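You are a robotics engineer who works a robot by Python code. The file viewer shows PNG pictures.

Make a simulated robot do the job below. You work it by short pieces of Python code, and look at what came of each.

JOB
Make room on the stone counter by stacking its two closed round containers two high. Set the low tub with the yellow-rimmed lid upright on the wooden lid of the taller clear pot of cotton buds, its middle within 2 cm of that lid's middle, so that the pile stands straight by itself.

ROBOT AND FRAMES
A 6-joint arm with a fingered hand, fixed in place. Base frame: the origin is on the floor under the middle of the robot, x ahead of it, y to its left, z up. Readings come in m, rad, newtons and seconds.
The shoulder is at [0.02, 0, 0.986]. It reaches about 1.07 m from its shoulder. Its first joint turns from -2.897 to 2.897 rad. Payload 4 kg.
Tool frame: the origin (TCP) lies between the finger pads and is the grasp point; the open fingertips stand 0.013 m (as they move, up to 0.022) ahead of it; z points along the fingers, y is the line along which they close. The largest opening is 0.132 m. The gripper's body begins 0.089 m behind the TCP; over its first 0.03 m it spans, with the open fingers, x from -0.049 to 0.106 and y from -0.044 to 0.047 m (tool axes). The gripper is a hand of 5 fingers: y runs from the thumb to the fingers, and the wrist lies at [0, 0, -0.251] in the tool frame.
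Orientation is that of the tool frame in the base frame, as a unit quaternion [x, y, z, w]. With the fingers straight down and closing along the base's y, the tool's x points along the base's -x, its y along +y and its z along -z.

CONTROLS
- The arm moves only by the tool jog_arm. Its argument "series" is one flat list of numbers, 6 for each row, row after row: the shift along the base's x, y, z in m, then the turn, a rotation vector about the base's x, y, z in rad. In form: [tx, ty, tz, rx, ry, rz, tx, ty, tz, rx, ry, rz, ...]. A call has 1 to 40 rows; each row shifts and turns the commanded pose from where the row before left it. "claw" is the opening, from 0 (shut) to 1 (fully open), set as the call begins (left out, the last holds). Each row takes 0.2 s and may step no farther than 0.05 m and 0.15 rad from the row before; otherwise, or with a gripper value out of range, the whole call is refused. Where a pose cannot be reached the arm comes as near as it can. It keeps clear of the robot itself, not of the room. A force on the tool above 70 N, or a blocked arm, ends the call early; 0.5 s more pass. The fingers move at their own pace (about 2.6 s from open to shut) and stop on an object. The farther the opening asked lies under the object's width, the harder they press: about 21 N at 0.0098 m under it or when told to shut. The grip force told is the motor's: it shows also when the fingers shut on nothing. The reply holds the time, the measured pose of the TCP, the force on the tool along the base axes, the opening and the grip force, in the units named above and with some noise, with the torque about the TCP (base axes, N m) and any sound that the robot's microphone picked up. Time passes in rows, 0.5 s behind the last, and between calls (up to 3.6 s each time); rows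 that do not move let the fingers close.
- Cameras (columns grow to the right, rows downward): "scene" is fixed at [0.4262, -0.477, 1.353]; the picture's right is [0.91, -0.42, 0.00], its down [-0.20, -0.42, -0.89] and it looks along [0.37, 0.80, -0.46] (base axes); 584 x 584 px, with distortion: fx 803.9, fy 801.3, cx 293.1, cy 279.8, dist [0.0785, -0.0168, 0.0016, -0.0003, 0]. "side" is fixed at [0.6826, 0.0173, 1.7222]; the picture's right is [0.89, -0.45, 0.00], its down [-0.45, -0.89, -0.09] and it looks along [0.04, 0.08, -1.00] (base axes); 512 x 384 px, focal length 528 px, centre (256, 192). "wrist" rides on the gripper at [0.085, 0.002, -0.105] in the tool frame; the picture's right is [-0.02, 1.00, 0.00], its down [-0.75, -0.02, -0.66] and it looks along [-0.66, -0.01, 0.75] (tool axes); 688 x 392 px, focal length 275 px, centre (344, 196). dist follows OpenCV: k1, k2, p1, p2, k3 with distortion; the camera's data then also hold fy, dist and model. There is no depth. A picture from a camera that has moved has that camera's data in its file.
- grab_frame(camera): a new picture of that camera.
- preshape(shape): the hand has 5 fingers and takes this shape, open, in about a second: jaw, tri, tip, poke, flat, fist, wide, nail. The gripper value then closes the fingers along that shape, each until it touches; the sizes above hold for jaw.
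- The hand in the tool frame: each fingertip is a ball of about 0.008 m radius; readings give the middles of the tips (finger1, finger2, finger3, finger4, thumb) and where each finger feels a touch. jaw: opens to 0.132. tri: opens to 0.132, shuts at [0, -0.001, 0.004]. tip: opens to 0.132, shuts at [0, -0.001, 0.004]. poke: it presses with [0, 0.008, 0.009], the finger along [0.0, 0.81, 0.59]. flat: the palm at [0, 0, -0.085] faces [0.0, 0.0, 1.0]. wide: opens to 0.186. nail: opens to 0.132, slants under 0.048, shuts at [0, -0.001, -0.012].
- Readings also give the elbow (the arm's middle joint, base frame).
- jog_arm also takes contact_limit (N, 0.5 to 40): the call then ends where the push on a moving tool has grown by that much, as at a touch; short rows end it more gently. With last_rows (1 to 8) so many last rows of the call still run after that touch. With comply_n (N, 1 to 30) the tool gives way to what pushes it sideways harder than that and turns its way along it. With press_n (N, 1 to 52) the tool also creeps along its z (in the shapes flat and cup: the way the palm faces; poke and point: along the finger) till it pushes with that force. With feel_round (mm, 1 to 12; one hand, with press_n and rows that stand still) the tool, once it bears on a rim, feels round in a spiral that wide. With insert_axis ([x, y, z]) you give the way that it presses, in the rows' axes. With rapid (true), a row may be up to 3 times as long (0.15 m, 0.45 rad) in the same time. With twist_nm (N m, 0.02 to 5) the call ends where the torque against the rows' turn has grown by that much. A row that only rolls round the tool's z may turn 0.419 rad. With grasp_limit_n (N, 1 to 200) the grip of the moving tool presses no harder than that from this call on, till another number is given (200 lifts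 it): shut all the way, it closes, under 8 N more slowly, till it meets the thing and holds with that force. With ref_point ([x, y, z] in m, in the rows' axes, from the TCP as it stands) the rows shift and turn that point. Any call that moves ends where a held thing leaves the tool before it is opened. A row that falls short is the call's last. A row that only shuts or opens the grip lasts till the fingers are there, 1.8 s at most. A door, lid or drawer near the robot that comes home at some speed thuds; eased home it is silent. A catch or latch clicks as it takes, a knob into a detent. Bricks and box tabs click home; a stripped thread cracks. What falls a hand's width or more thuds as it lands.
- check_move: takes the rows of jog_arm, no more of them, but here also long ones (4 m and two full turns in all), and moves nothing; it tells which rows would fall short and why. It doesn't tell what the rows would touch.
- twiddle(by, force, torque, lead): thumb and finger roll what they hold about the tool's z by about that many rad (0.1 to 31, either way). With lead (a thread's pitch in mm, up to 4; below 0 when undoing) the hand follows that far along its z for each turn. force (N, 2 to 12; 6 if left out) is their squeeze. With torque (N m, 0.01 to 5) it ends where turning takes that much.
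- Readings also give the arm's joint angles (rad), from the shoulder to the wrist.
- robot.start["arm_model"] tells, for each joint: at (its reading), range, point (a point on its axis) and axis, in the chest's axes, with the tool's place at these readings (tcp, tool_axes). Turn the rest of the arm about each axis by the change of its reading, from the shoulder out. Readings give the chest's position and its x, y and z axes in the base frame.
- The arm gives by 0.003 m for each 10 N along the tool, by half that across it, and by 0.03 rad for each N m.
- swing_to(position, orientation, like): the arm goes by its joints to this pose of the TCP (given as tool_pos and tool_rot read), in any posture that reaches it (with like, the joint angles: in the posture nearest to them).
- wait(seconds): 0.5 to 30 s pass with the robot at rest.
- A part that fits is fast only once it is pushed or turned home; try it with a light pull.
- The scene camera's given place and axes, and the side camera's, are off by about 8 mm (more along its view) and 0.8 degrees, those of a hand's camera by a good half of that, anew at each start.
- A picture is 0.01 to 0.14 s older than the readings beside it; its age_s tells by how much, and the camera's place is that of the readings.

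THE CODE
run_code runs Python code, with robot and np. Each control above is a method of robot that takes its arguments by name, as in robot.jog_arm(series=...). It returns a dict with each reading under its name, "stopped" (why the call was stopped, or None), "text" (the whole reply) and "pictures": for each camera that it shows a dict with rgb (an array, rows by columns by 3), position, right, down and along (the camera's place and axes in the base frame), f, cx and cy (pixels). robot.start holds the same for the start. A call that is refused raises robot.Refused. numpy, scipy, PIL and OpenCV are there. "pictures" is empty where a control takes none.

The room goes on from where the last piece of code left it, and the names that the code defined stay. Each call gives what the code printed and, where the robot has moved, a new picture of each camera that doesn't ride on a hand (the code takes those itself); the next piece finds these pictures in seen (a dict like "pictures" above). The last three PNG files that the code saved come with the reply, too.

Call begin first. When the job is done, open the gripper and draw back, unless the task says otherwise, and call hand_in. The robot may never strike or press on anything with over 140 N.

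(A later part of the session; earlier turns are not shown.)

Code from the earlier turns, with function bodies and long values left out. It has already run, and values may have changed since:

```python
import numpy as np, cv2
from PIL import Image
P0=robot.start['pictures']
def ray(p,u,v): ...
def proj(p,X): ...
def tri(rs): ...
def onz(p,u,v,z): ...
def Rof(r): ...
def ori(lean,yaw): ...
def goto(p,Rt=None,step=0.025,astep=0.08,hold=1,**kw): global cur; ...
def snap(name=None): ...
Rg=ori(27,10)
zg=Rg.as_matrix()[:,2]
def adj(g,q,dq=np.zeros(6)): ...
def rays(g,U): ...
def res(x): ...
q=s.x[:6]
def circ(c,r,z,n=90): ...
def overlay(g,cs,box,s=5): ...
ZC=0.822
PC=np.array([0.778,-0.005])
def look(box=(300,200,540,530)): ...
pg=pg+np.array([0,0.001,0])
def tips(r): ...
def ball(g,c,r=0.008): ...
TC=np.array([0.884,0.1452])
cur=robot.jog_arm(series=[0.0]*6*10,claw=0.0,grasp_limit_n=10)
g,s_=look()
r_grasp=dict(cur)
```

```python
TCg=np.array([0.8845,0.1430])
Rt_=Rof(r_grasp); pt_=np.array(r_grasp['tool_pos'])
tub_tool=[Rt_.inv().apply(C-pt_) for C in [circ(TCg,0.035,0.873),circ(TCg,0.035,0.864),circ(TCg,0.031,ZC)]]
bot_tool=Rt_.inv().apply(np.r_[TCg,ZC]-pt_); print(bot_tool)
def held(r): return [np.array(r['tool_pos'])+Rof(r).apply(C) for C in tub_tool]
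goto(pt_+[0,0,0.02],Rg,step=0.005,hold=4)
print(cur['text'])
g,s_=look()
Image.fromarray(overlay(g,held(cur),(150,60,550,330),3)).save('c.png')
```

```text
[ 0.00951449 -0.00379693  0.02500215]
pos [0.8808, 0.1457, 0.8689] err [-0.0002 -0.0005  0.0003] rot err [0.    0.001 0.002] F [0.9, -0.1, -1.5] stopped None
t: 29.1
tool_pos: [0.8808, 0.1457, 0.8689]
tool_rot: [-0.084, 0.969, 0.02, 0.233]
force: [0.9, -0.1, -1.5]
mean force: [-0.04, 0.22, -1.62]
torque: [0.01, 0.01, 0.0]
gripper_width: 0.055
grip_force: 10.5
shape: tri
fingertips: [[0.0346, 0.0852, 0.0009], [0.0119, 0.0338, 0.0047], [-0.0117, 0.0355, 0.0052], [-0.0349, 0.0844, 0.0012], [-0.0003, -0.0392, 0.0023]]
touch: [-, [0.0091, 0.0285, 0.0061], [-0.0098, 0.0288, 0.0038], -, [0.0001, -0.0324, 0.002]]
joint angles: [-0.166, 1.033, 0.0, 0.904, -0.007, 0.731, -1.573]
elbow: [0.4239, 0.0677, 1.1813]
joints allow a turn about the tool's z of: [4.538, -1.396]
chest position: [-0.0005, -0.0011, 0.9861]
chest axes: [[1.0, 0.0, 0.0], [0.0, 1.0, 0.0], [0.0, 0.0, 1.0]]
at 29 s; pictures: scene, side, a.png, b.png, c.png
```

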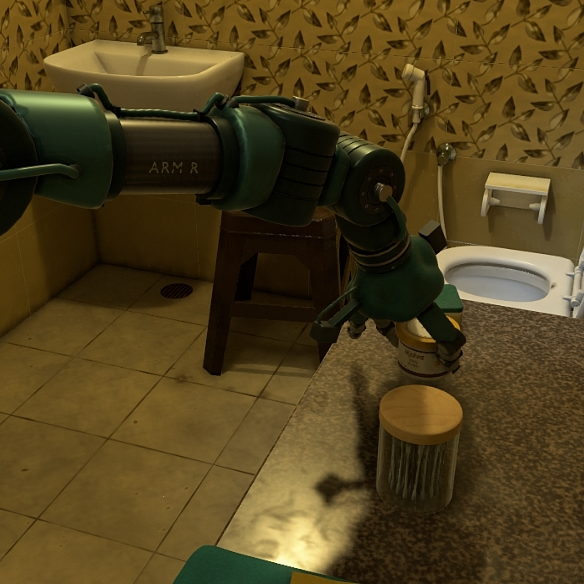

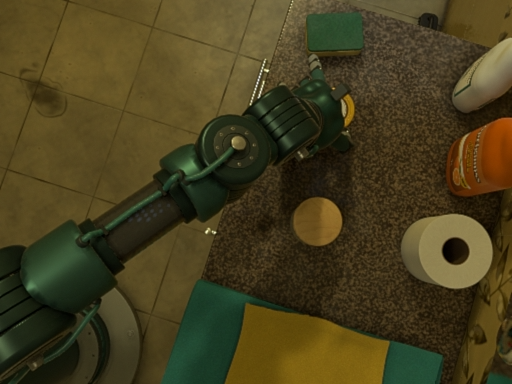

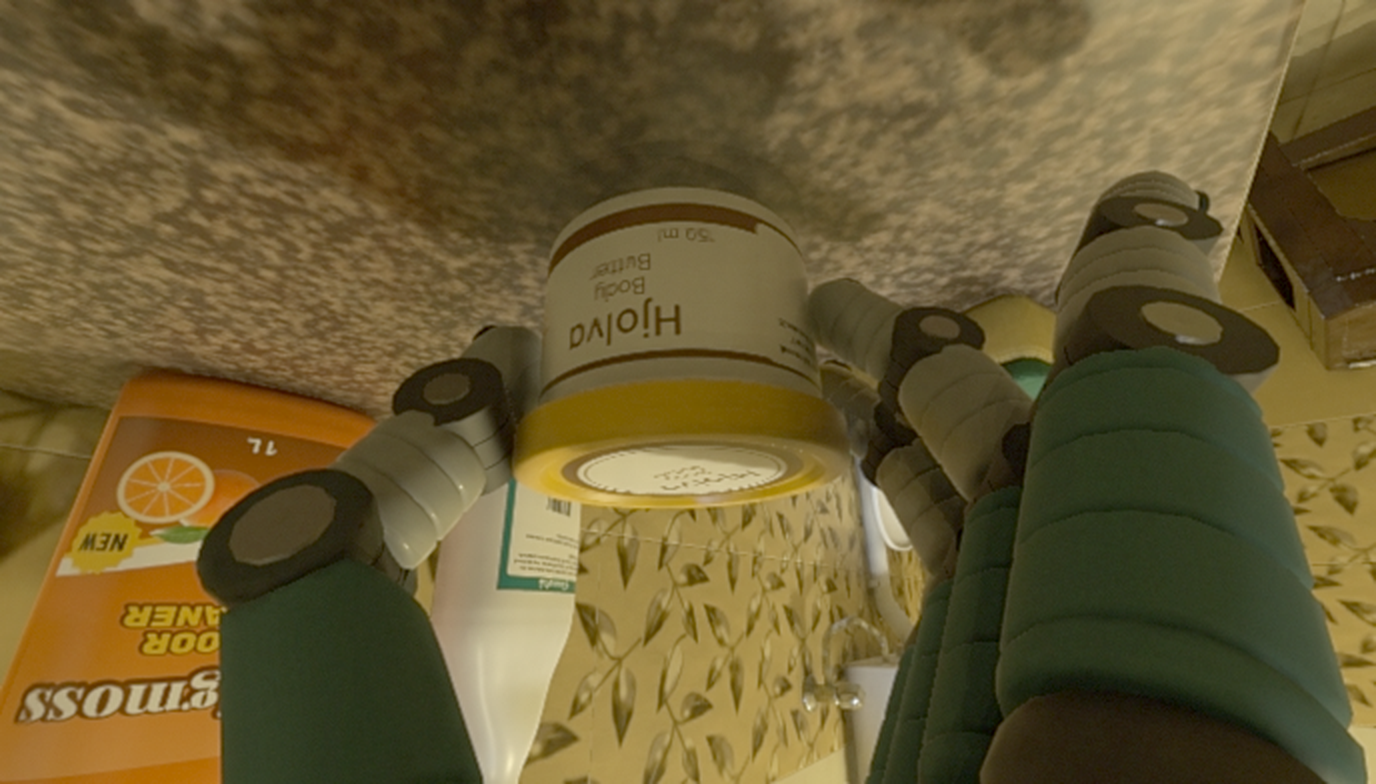

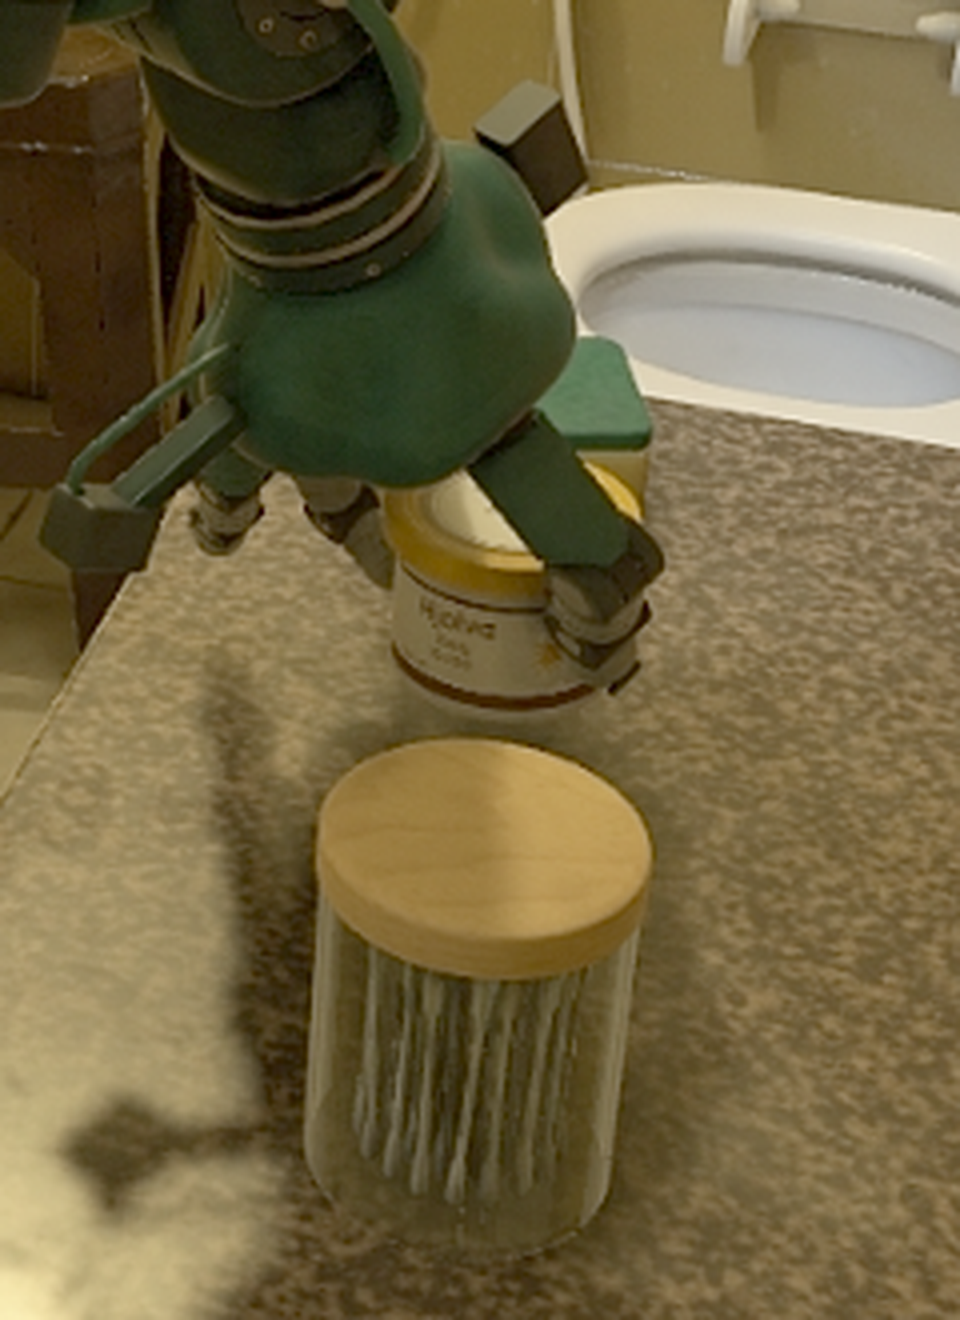

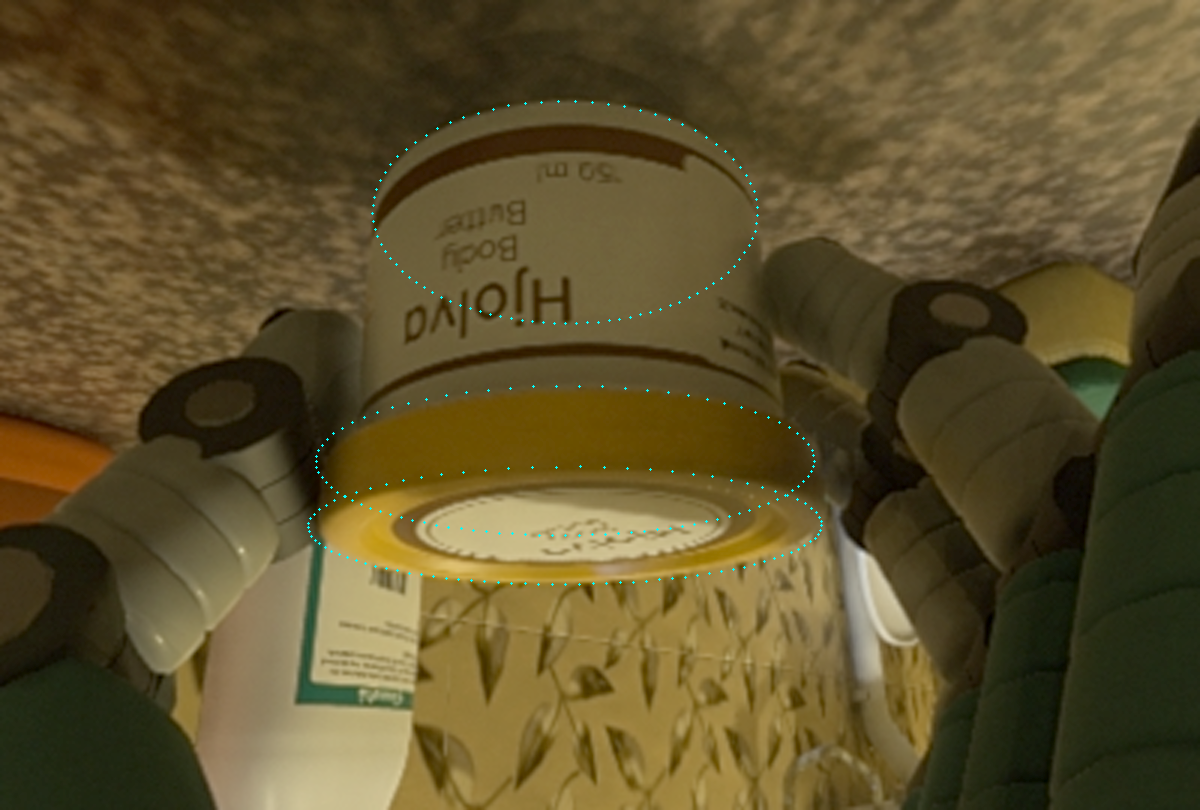

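```python
bot_tool=bot_tool+np.array([0,0.0007,0])
goto([0.875,0.145,0.99],Rg,step=0.015)
ZP=0.9135
def over(h): return np.r_[PC,ZP+h]-Rg.apply(bot_tool)
goto(over(0.05),Rg,step=0.015)
goto(over(0.025),Rg,step=0.008,hold=4)
print(cur['text'])
g,s_=look((300,230,540,530))
potc=[circ(PC,0.0365,ZP),circ(PC,0.0365,ZP-0.01),circ(PC,0.035,ZC)]
Image.fromarray(overlay(g,held(cur)+potc,(200,0,500,280),4)).save('c.png')
```

```text
pos [0.8778, 0.1446, 0.9911] err [ 0.0028 -0.0004  0.0011] rot err [0.    0.001 0.002] F [0.3, -1.0, -1.5] stopped None
pos [0.7729, -0.0035, 0.9879] err [-0.0017 -0.0011 -0.0022] rot err [0.    0.003 0.002] F [-0.9, 0.1, -1.9] stopped None
pos [0.775, -0.0017, 0.9657] err [0.0004 0.0007 0.0006] rot err [-0.004 -0.004 -0.004] F [0.4, 0.1, -1.8] stopped None
t: 35.9
tool_pos: [0.775, -0.0017, 0.9657]
tool_rot: [-0.086, 0.969, 0.023, 0.231]
force: [0.4, 0.1, -1.8]
mean force: [0.2, -0.11, -1.83]
torque: [-0.02, -0.01, 0.01]
gripper_width: 0.055
grip_force: 10.1
shape: tri
fingertips: [[0.0346, 0.0858, 0.0], [0.0119, 0.0338, 0.0047], [-0.0117, 0.0355, 0.0052], [-0.0344, 0.0853, 0.0001], [-0.0003, -0.0392, 0.0023]]
touch: [-, [0.0092, 0.0293, 0.006], [-0.0103, 0.0289, 0.0032], -, [0.0004, -0.0316, 0.0023]]
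joint angles: [0.054, 0.658, 0.0, 1.398, -0.134, 0.627, -1.7]
elbow: [0.3292, -0.0185, 1.3226]
joints allow a turn about the tool's z of: [4.712, -1.222]
chest position: [-0.0005, -0.0011, 0.9861]
chest axes: [[1.0, 0.0, 0.0], [0.0, 1.0, 0.0], [0.0, 0.0, 1.0]]
at 36 s; pictures: scene, side, a.png, b.png, c.png
```

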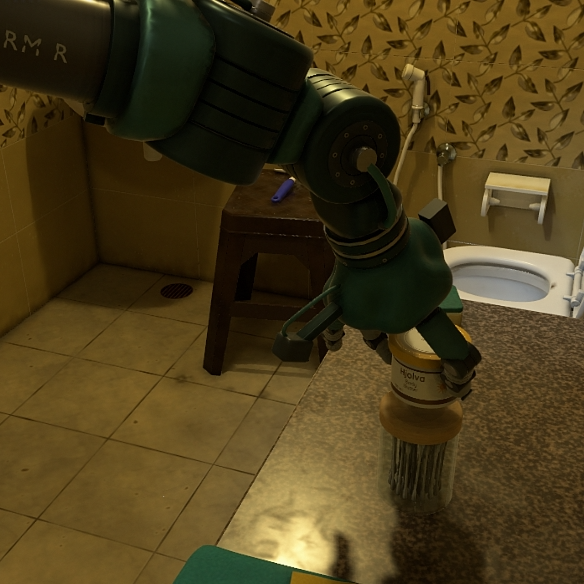

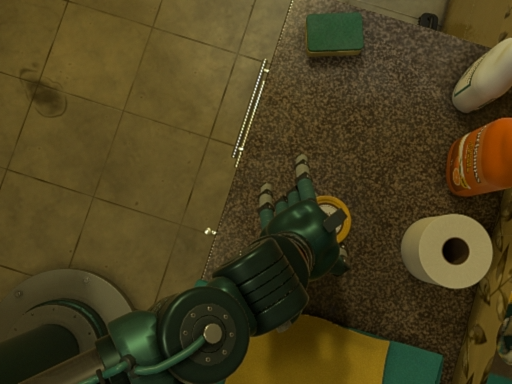

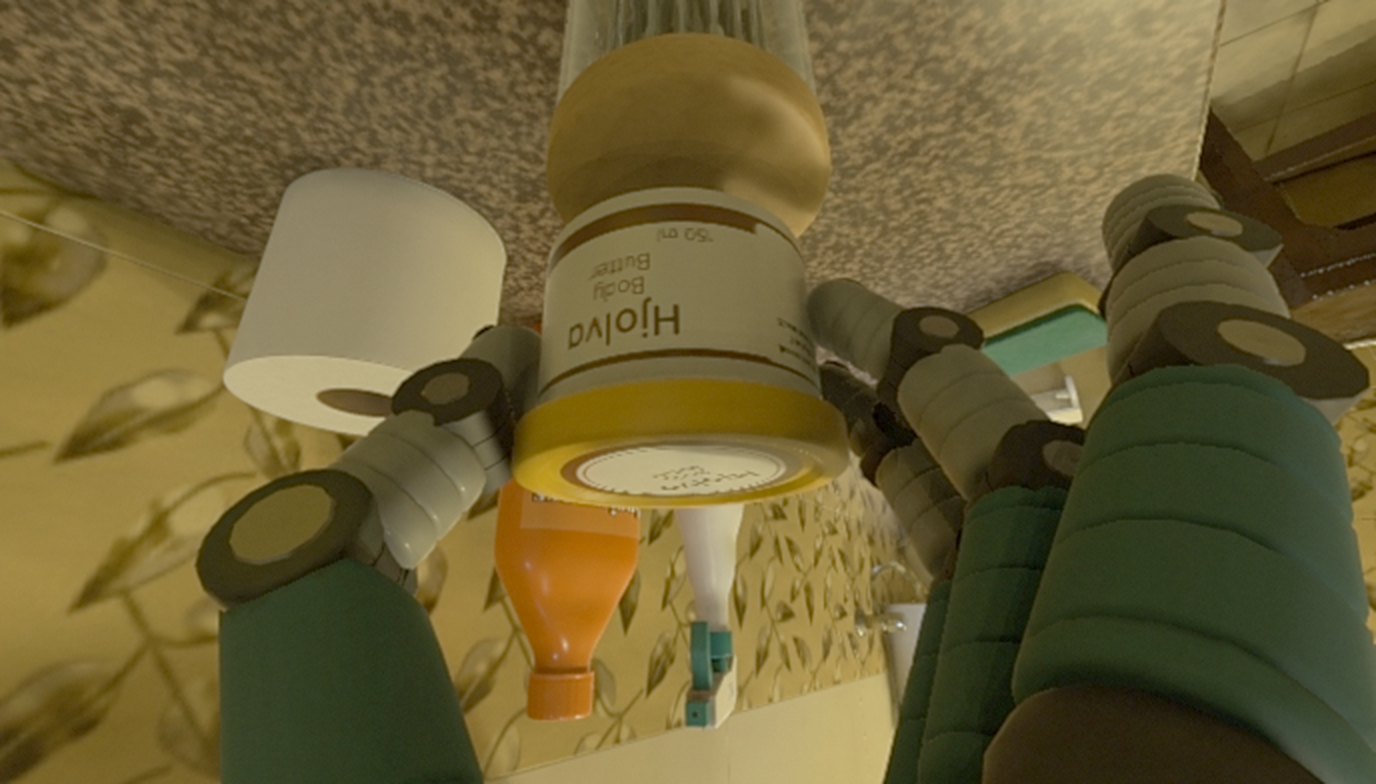

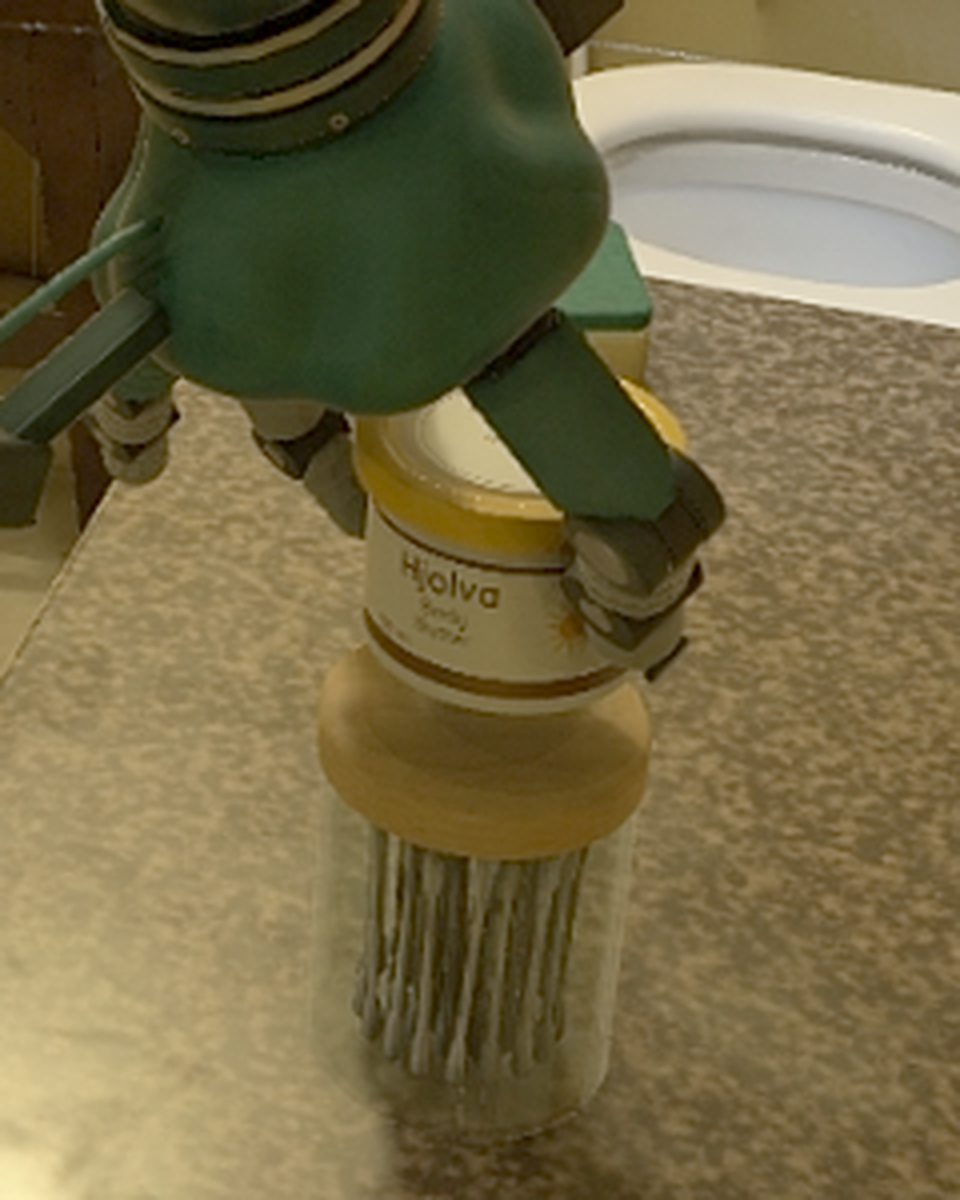

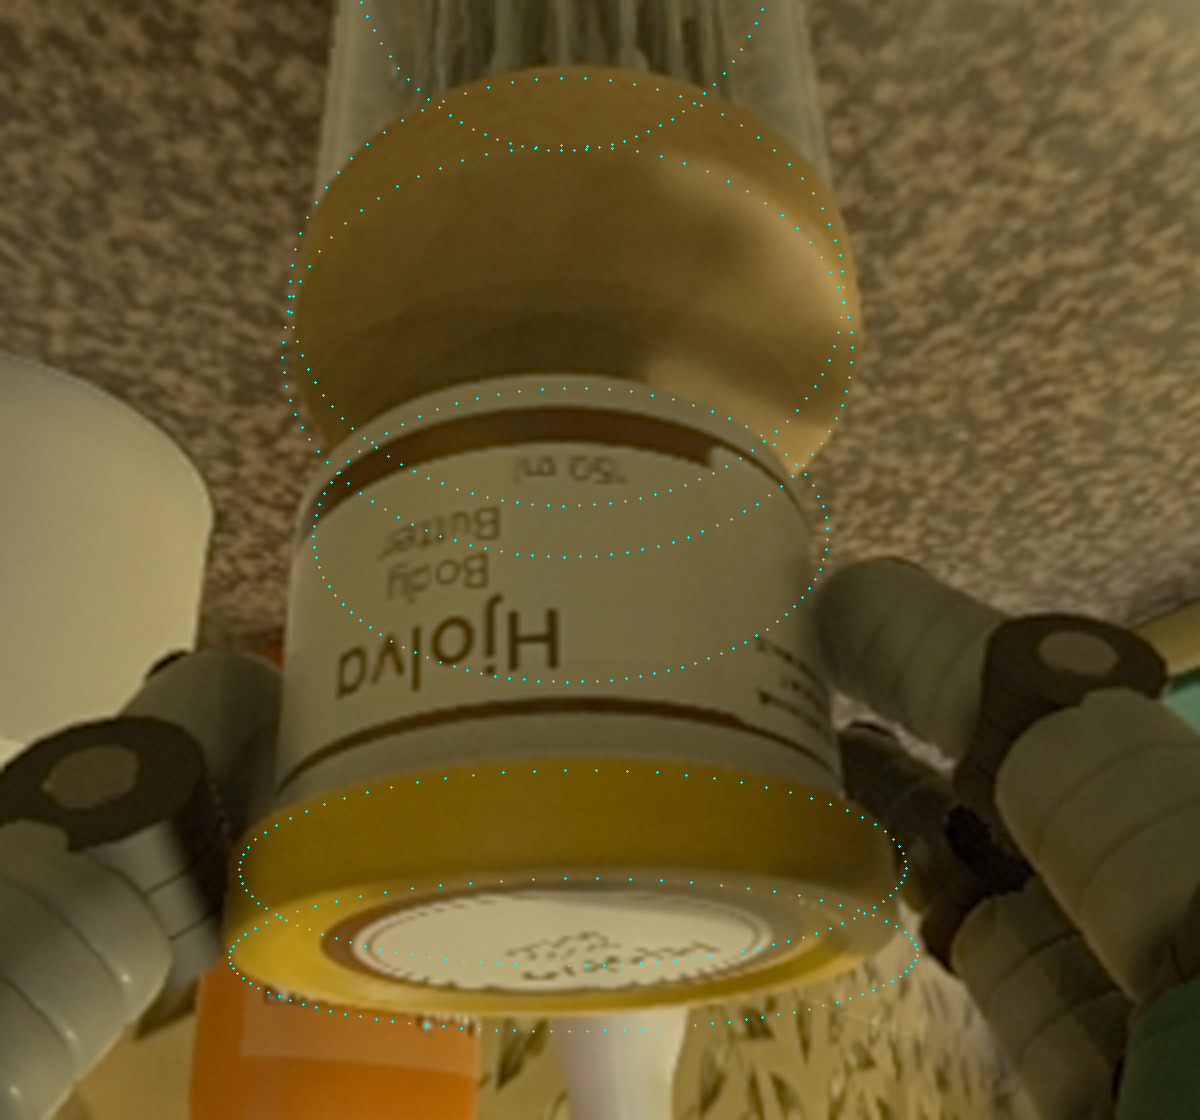

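```python
p=np.array(cur['tool_pos'])+[-0.002,0.0025,-0.017]
goto(p,Rg,step=0.005,hold=4)
print(cur['text'])
g,s_=look((300,260,540,530))
```

```text
pos [0.7739, 0.0015, 0.9498] err [0.0009 0.0007 0.0011] rot err [-0.004 -0.004 -0.004] F [1.0, -1.0, -1.6] stopped None
t: 37.6
tool_pos: [0.7739, 0.0015, 0.9498]
tool_rot: [-0.086, 0.969, 0.023, 0.231]
force: [1.0, -1.0, -1.6]
mean force: [-0.14, 0.03, -1.72]
torque: [0.02, -0.01, 0.03]
gripper_width: 0.055
grip_force: 9.9
shape: tri
fingertips: [[0.0349, 0.0823, 0.002], [0.0119, 0.0338, 0.0047], [-0.0117, 0.0355, 0.0052], [-0.0349, 0.0823, 0.0021], [-0.0003, -0.0392, 0.0023]]
touch: [-, [0.0097, 0.0284, 0.0057], [-0.0097, 0.0298, 0.0035], -, [-0.0004, -0.0322, 0.0016]]
joint angles: [0.049, 0.667, 0.0, 1.429, -0.127, 0.585, -1.702]
elbow: [0.3303, -0.0134, 1.3195]
joints allow a turn about the tool's z of: [4.712, -1.222]
chest position: [-0.0005, -0.0011, 0.9861]
chest axes: [[1.0, 0.0, 0.0], [0.0, 1.0, 0.0], [0.0, 0.0, 1.0]]
at 38 s; pictures: scene, side, a.png, b.png
```

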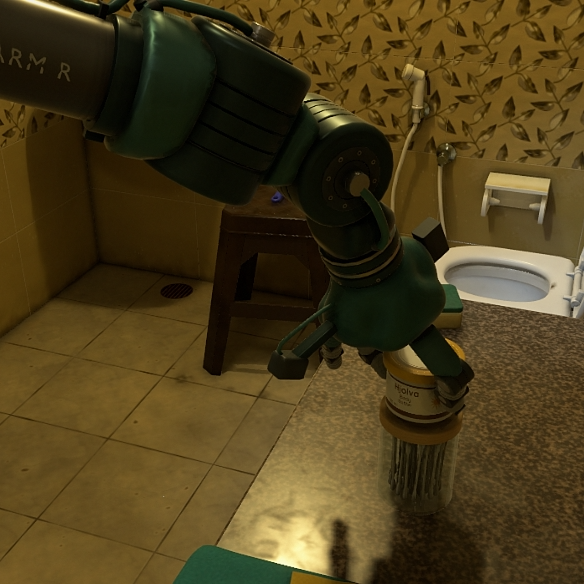

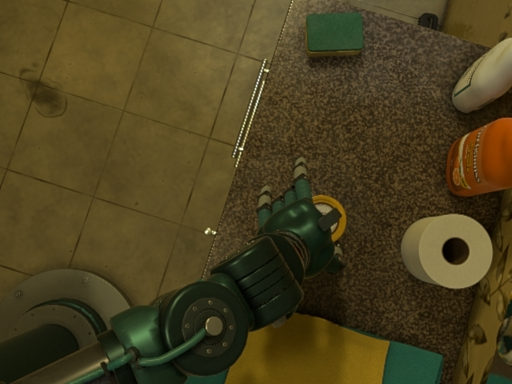

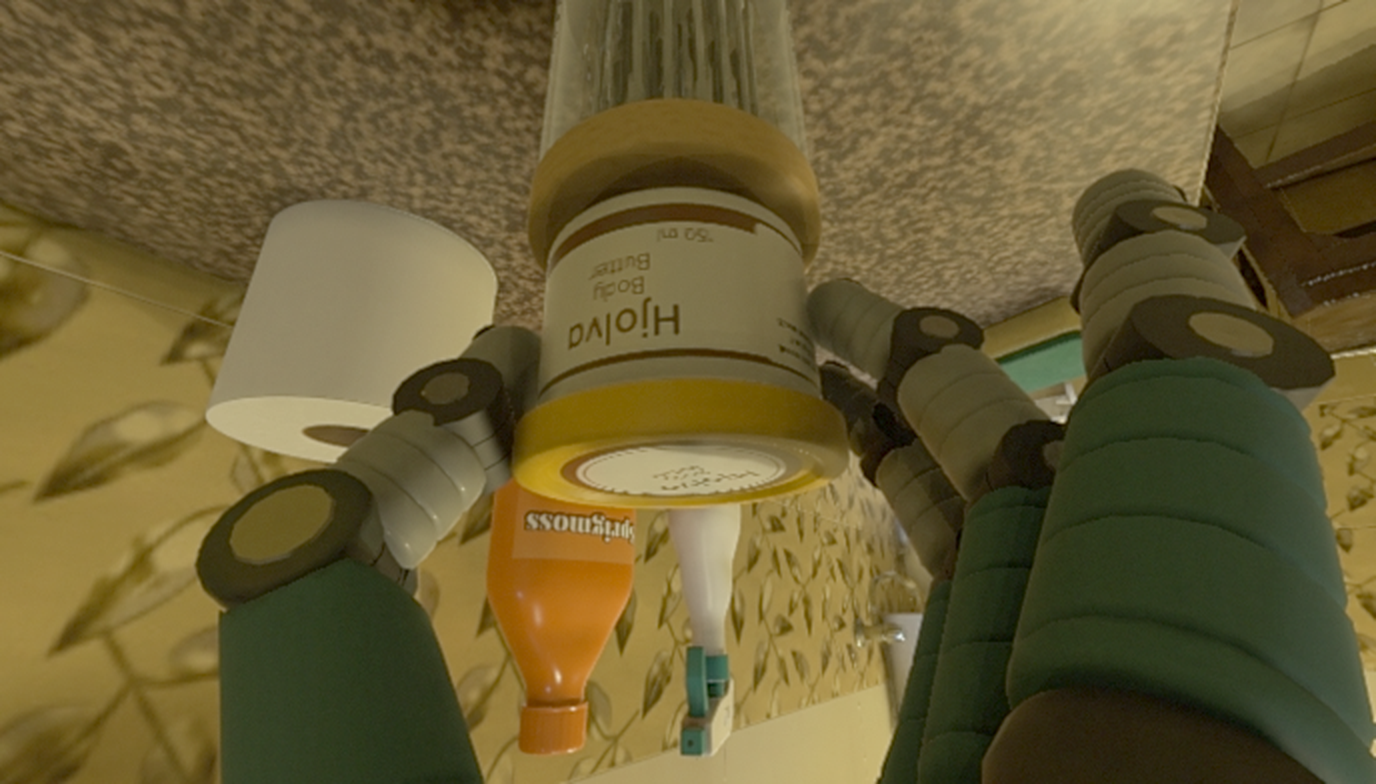

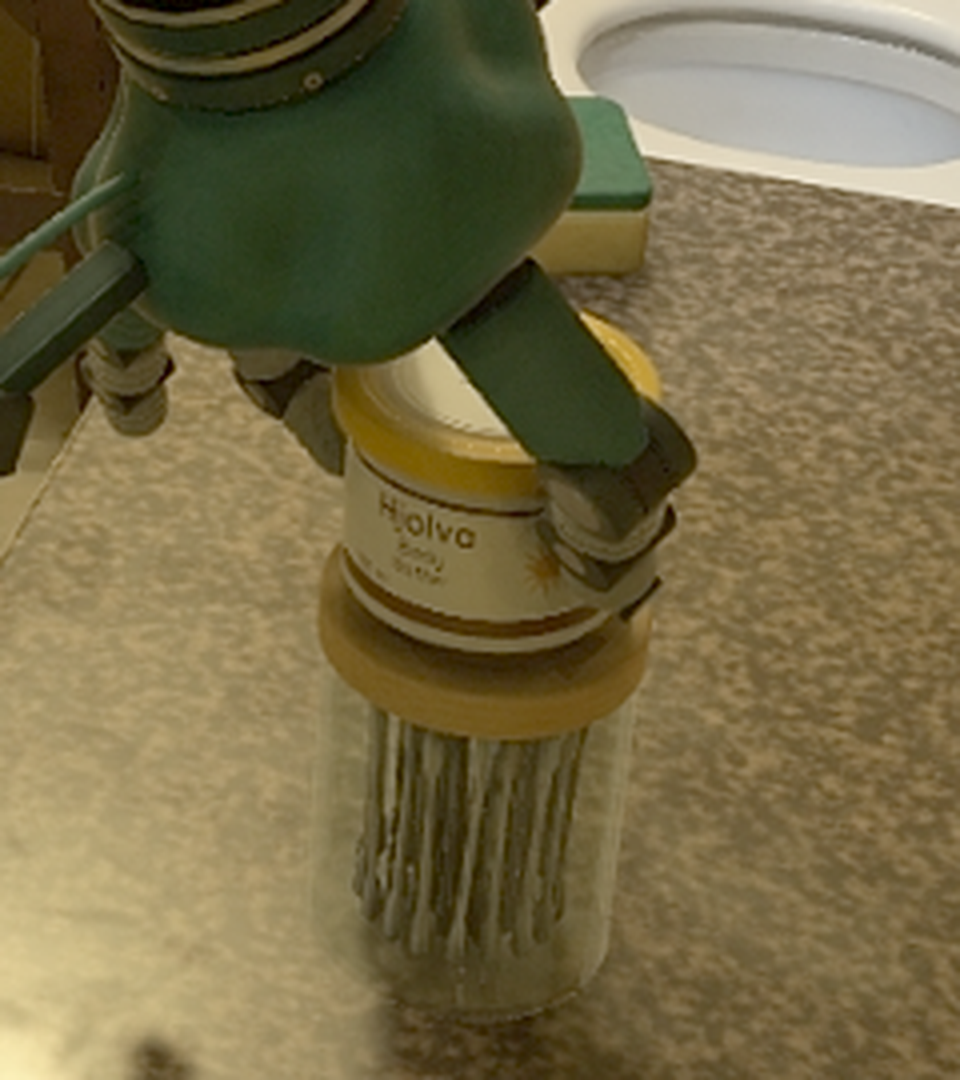

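```python
cur=robot.jog_arm(series=[0,0,-0.001,0,0,0]*14,contact_limit=2.5)
print(cur['text'])
cur=robot.wait(seconds=1.0)
print(cur['text'])
g,s_=look((300,260,540,530))
```

```text
t: 39.9
tool_pos: [0.7731, 0.0012, 0.9447]
tool_rot: [-0.086, 0.969, 0.024, 0.231]
force: [0.3, 0.3, -0.2]
torque: [0.07, 0.0, 0.0]
gripper_width: 0.0556
grip_force: 9.7
shape: tri
fingertips: [[0.0349, 0.0823, 0.002], [0.0119, 0.0338, 0.0047], [-0.0123, 0.0339, 0.0049], [-0.0349, 0.0823, 0.0021], [0.0, -0.0409, 0.004]]
touch: [-, [0.0088, 0.0278, 0.0054], [-0.0095, 0.0288, 0.0038], -, [-0.0008, -0.0317, 0.002]]
joint angles: [0.049, 0.674, 0.0, 1.435, -0.129, 0.572, -1.703]
elbow: [0.3364, -0.0146, 1.3165]
joints allow a turn about the tool's z of: [4.712, -1.222]
chest position: [-0.0005, -0.0011, 0.9861]
chest axes: [[1.0, 0.0, 0.0], [0.0, 1.0, 0.0], [0.0, 0.0, 1.0]]
stopped in row 9: the force on the tool changed by as much as was asked; the commanded pose now lies on the row's line, as far along as the tool got
t: 40.9
tool_pos: [0.7731, 0.0012, 0.9447]
tool_rot: [-0.086, 0.969, 0.024, 0.231]
force: [-0.1, -0.2, 0.5]
mean force: [-0.28, -0.17, 0.53]
torque: [0.06, 0.01, 0.04]
gripper_width: 0.0556
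grip_force: 10.1
shape: tri
fingertips: [[0.0349, 0.0823, 0.002], [0.0119, 0.0338, 0.0047], [-0.0123, 0.0339, 0.0049], [-0.0349, 0.0823, 0.0021], [0.0, -0.0409, 0.004]]
touch: [-, [0.009, 0.0286, 0.0069], [-0.0097, 0.0293, 0.0044], -, [0.0001, -0.0327, 0.0014]]
joint angles: [0.049, 0.674, 0.0, 1.435, -0.129, 0.572, -1.703]
elbow: [0.3364, -0.0146, 1.3165]
chest position: [-0.0005, -0.0011, 0.9861]
chest axes: [[1.0, 0.0, 0.0], [0.0, 1.0, 0.0], [0.0, 0.0, 1.0]]
at 41 s; pictures: scene, side, a.png, b.png
```

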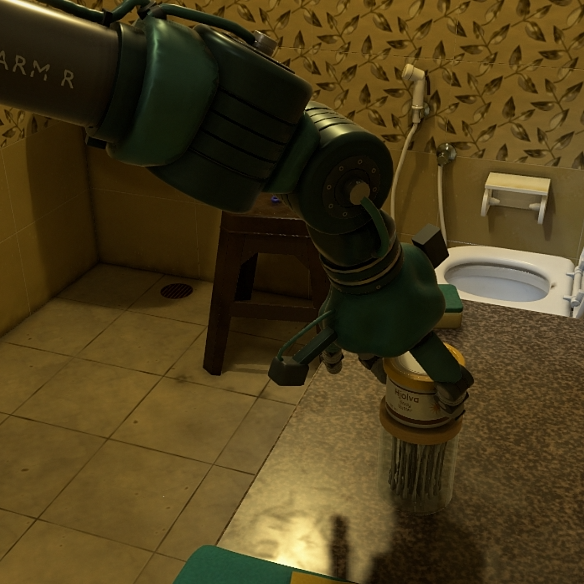

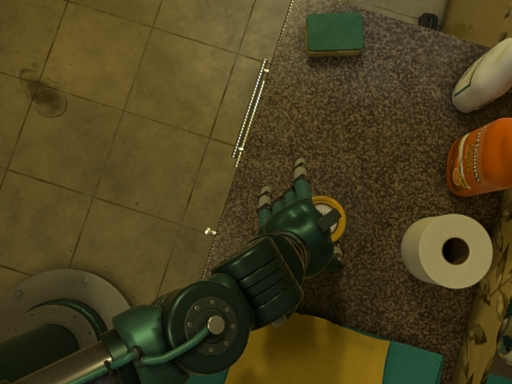

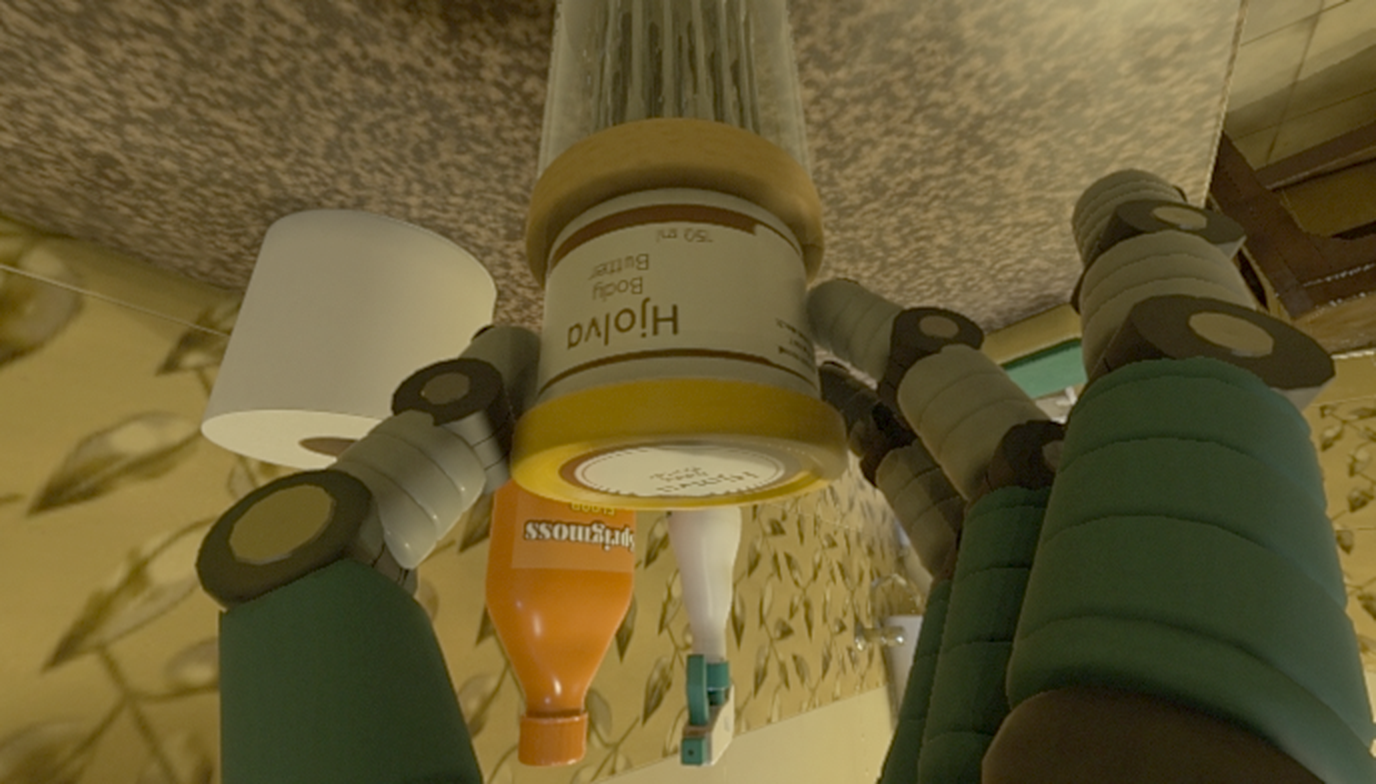

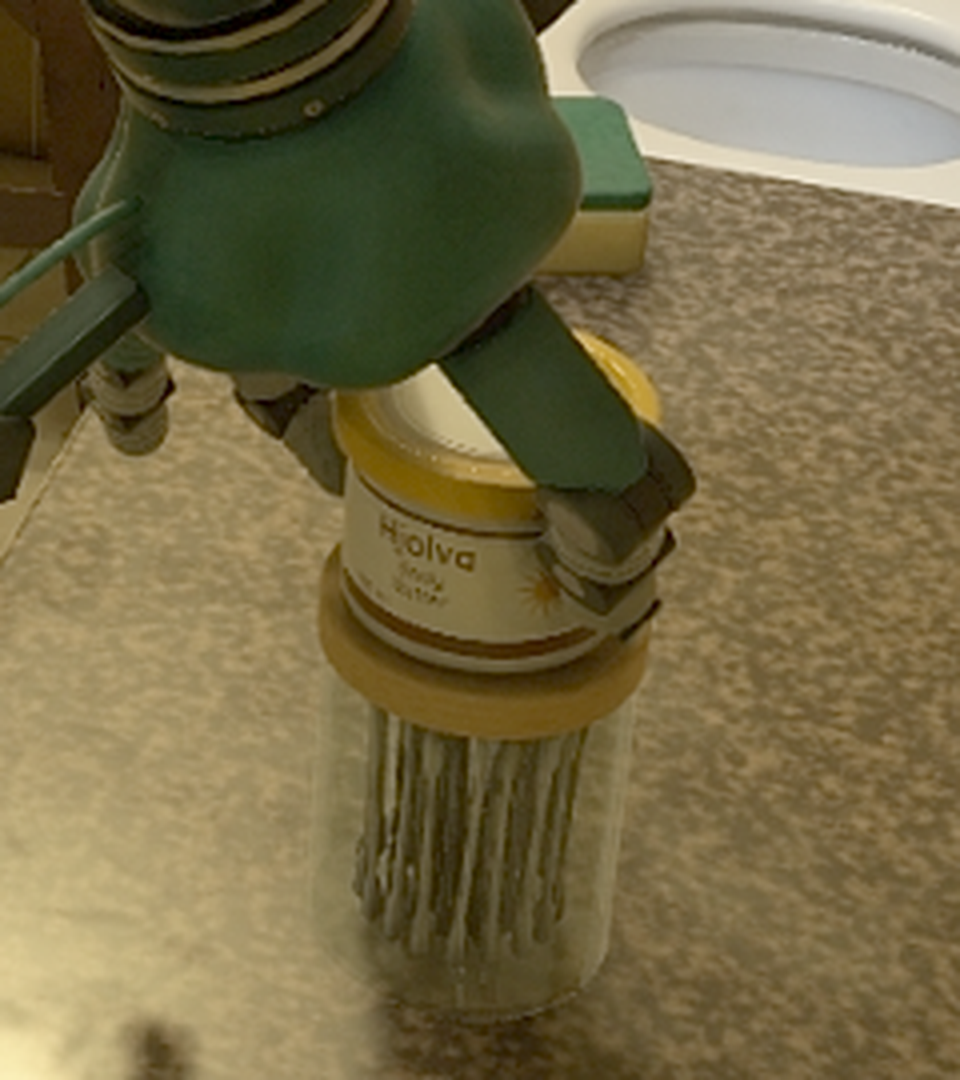

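```python
cur=robot.jog_arm(series=[0.0]*6*4,claw=0.5)
print(cur['gripper_width'],cur['grip_force'],cur.get('mean force'),cur.get('touch'))
cur=robot.jog_arm(series=[0.0]*6*7,claw=0.9)
print(cur['text'])
g,s_=look((300,260,540,530))
```

```text
0.0662 0.2 [0.07, -0.13, 0.11] None
t: 45.4
tool_pos: [0.7731, 0.0011, 0.9446]
tool_rot: [-0.086, 0.969, 0.023, 0.231]
force: [-0.2, -0.1, -0.3]
mean force: [0.0, -0.1, -0.27]
torque: [0.02, 0.0, 0.02]
gripper_width: 0.1195
grip_force: 0.1
shape: tri
fingertips: [[0.0347, 0.102, -0.0118], [0.0123, 0.0679, 0.0046], [-0.0122, 0.0665, 0.005], [-0.0348, 0.1028, -0.0113], [-0.0001, -0.0697, 0.0033]]
joint angles: [0.049, 0.674, 0.0, 1.435, -0.126, 0.572, -1.703]
elbow: [0.3359, -0.0151, 1.3173]
joints allow a turn about the tool's z of: [4.712, -1.222]
chest position: [-0.0005, -0.0011, 0.9861]
chest axes: [[1.0, 0.0, 0.0], [0.0, 1.0, 0.0], [0.0, 0.0, 1.0]]
at 45 s; pictures: scene, side, a.png, b.png
```

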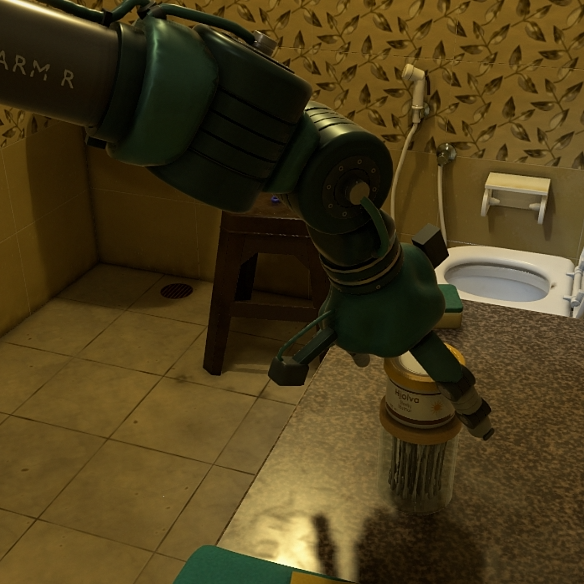

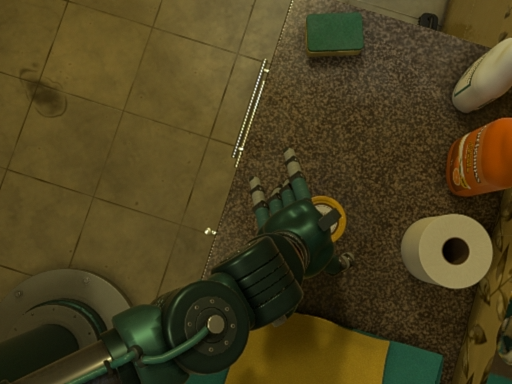

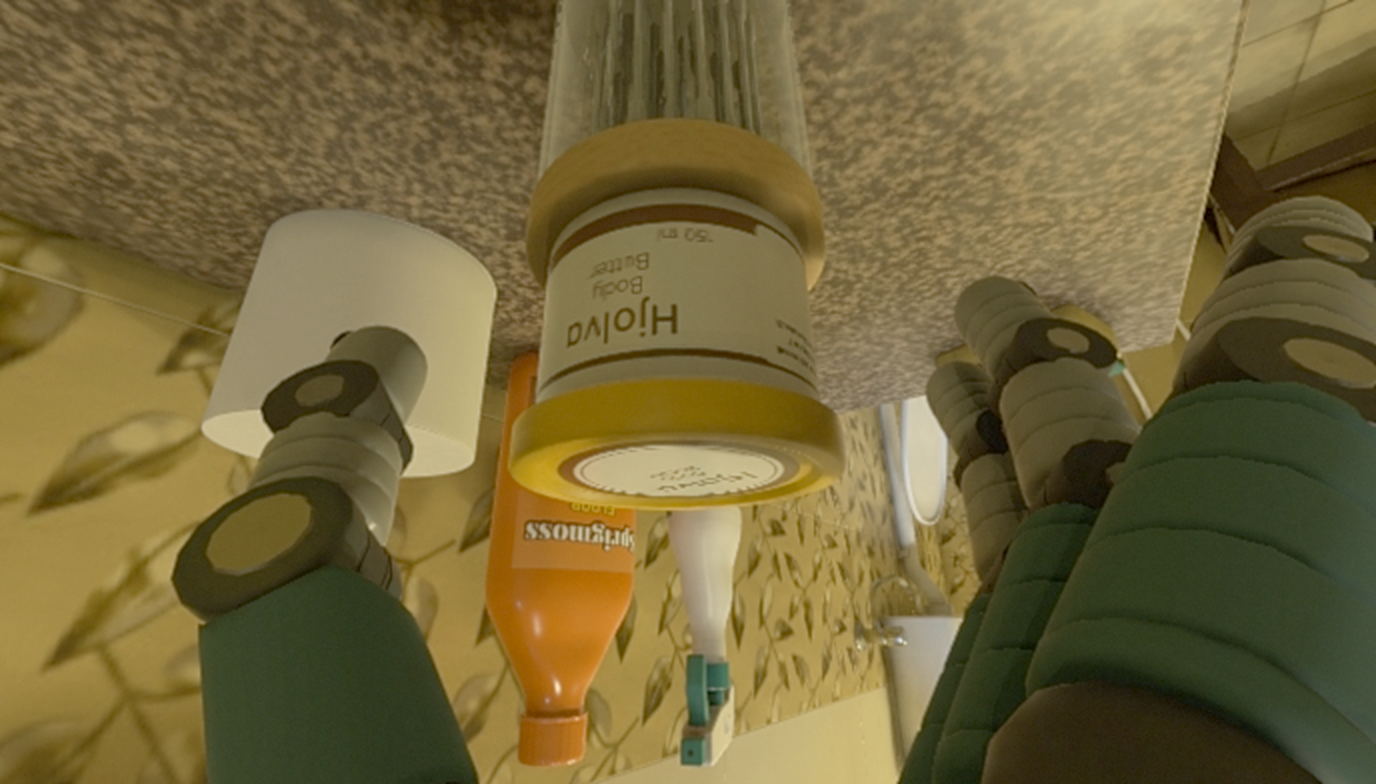

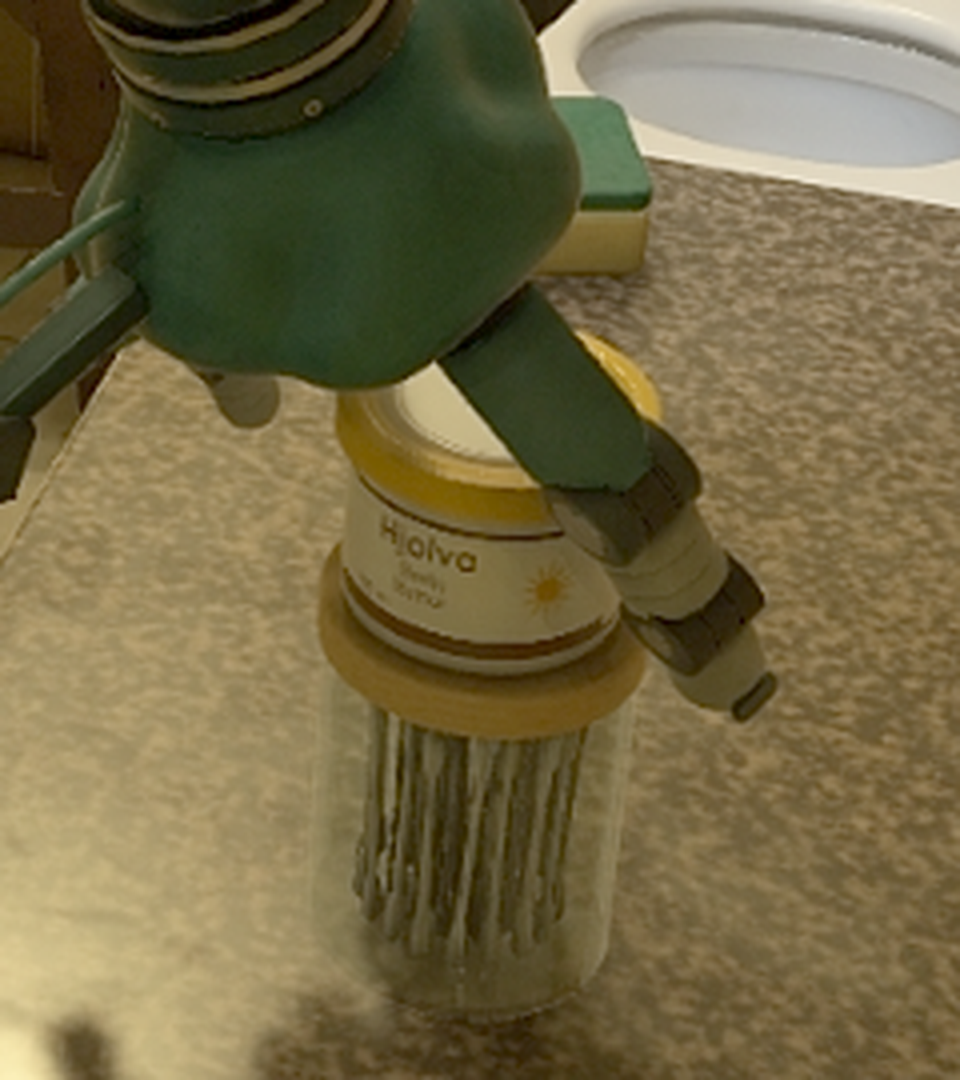

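```python
goto(np.array(cur['tool_pos'])-0.12*zg,Rg,step=0.012)
goto([0.56,0.08,1.14],ori(5,0),step=0.025,claw=1.0)
cur=robot.wait(seconds=3)
print(cur['text'])
s1=robot.grab_frame(camera='scene')['pictures']['scene']; s2=robot.grab_frame(camera='side')['pictures']['side']
gw=robot.grab_frame(camera='wrist')['pictures']['wrist']
Image.fromarray((255*(s1['rgb'][270:560,330:520]/255.)**0.7).astype(np.uint8)).resize((190*4,290*4),Image.LANCZOS).save('a.png')
a=np.hstack([P0['side']['rgb'][170:270,270:370],s2['rgb'][170:270,270:370]])
Image.fromarray(a).resize((1200,600),Image.LANCZOS).save('b.png')
Image.fromarray(gw['rgb']).resize((1376,784),Image.LANCZOS).save('c.png')
```

```text
pos [0.7188, -0.0092, 1.0498] err [-0.0006 -0.0008 -0.0017] rot err [0.005 0.003 0.005] F [0.3, 0.6, -0.1] stopped None
pos [0.5609, 0.0799, 1.1396] err [ 0.0009 -0.0001 -0.0004] rot err [ 0.002 -0.003 -0.006] F [0.1, 0.7, 0.4] stopped None
t: 53.2
tool_pos: [0.5608, 0.0797, 1.1399]
tool_rot: [-0.003, 0.999, -0.001, 0.042]
force: [-0.6, 0.1, -0.1]
mean force: [0.16, -0.07, 0.14]
torque: [0.0, 0.0, -0.02]
gripper_width: 0.132
grip_force: 0.0
shape: tri
fingertips: [[0.0347, 0.102, -0.0118], [0.0121, 0.0737, 0.0052], [-0.0116, 0.0738, 0.0047], [-0.0348, 0.1028, -0.0113], [0.0002, -0.076, 0.0029]]
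joint angles: [-0.162, 0.284, 0.0, 1.454, 0.058, 1.321, -1.468]
elbow: [0.1842, 0.0239, 1.4096]
chest position: [-0.0005, -0.0011, 0.9861]
chest axes: [[1.0, 0.0, 0.0], [0.0, 1.0, 0.0], [0.0, 0.0, 1.0]]
at 53 s; pictures: scene, side, a.png, b.png, c.png
```

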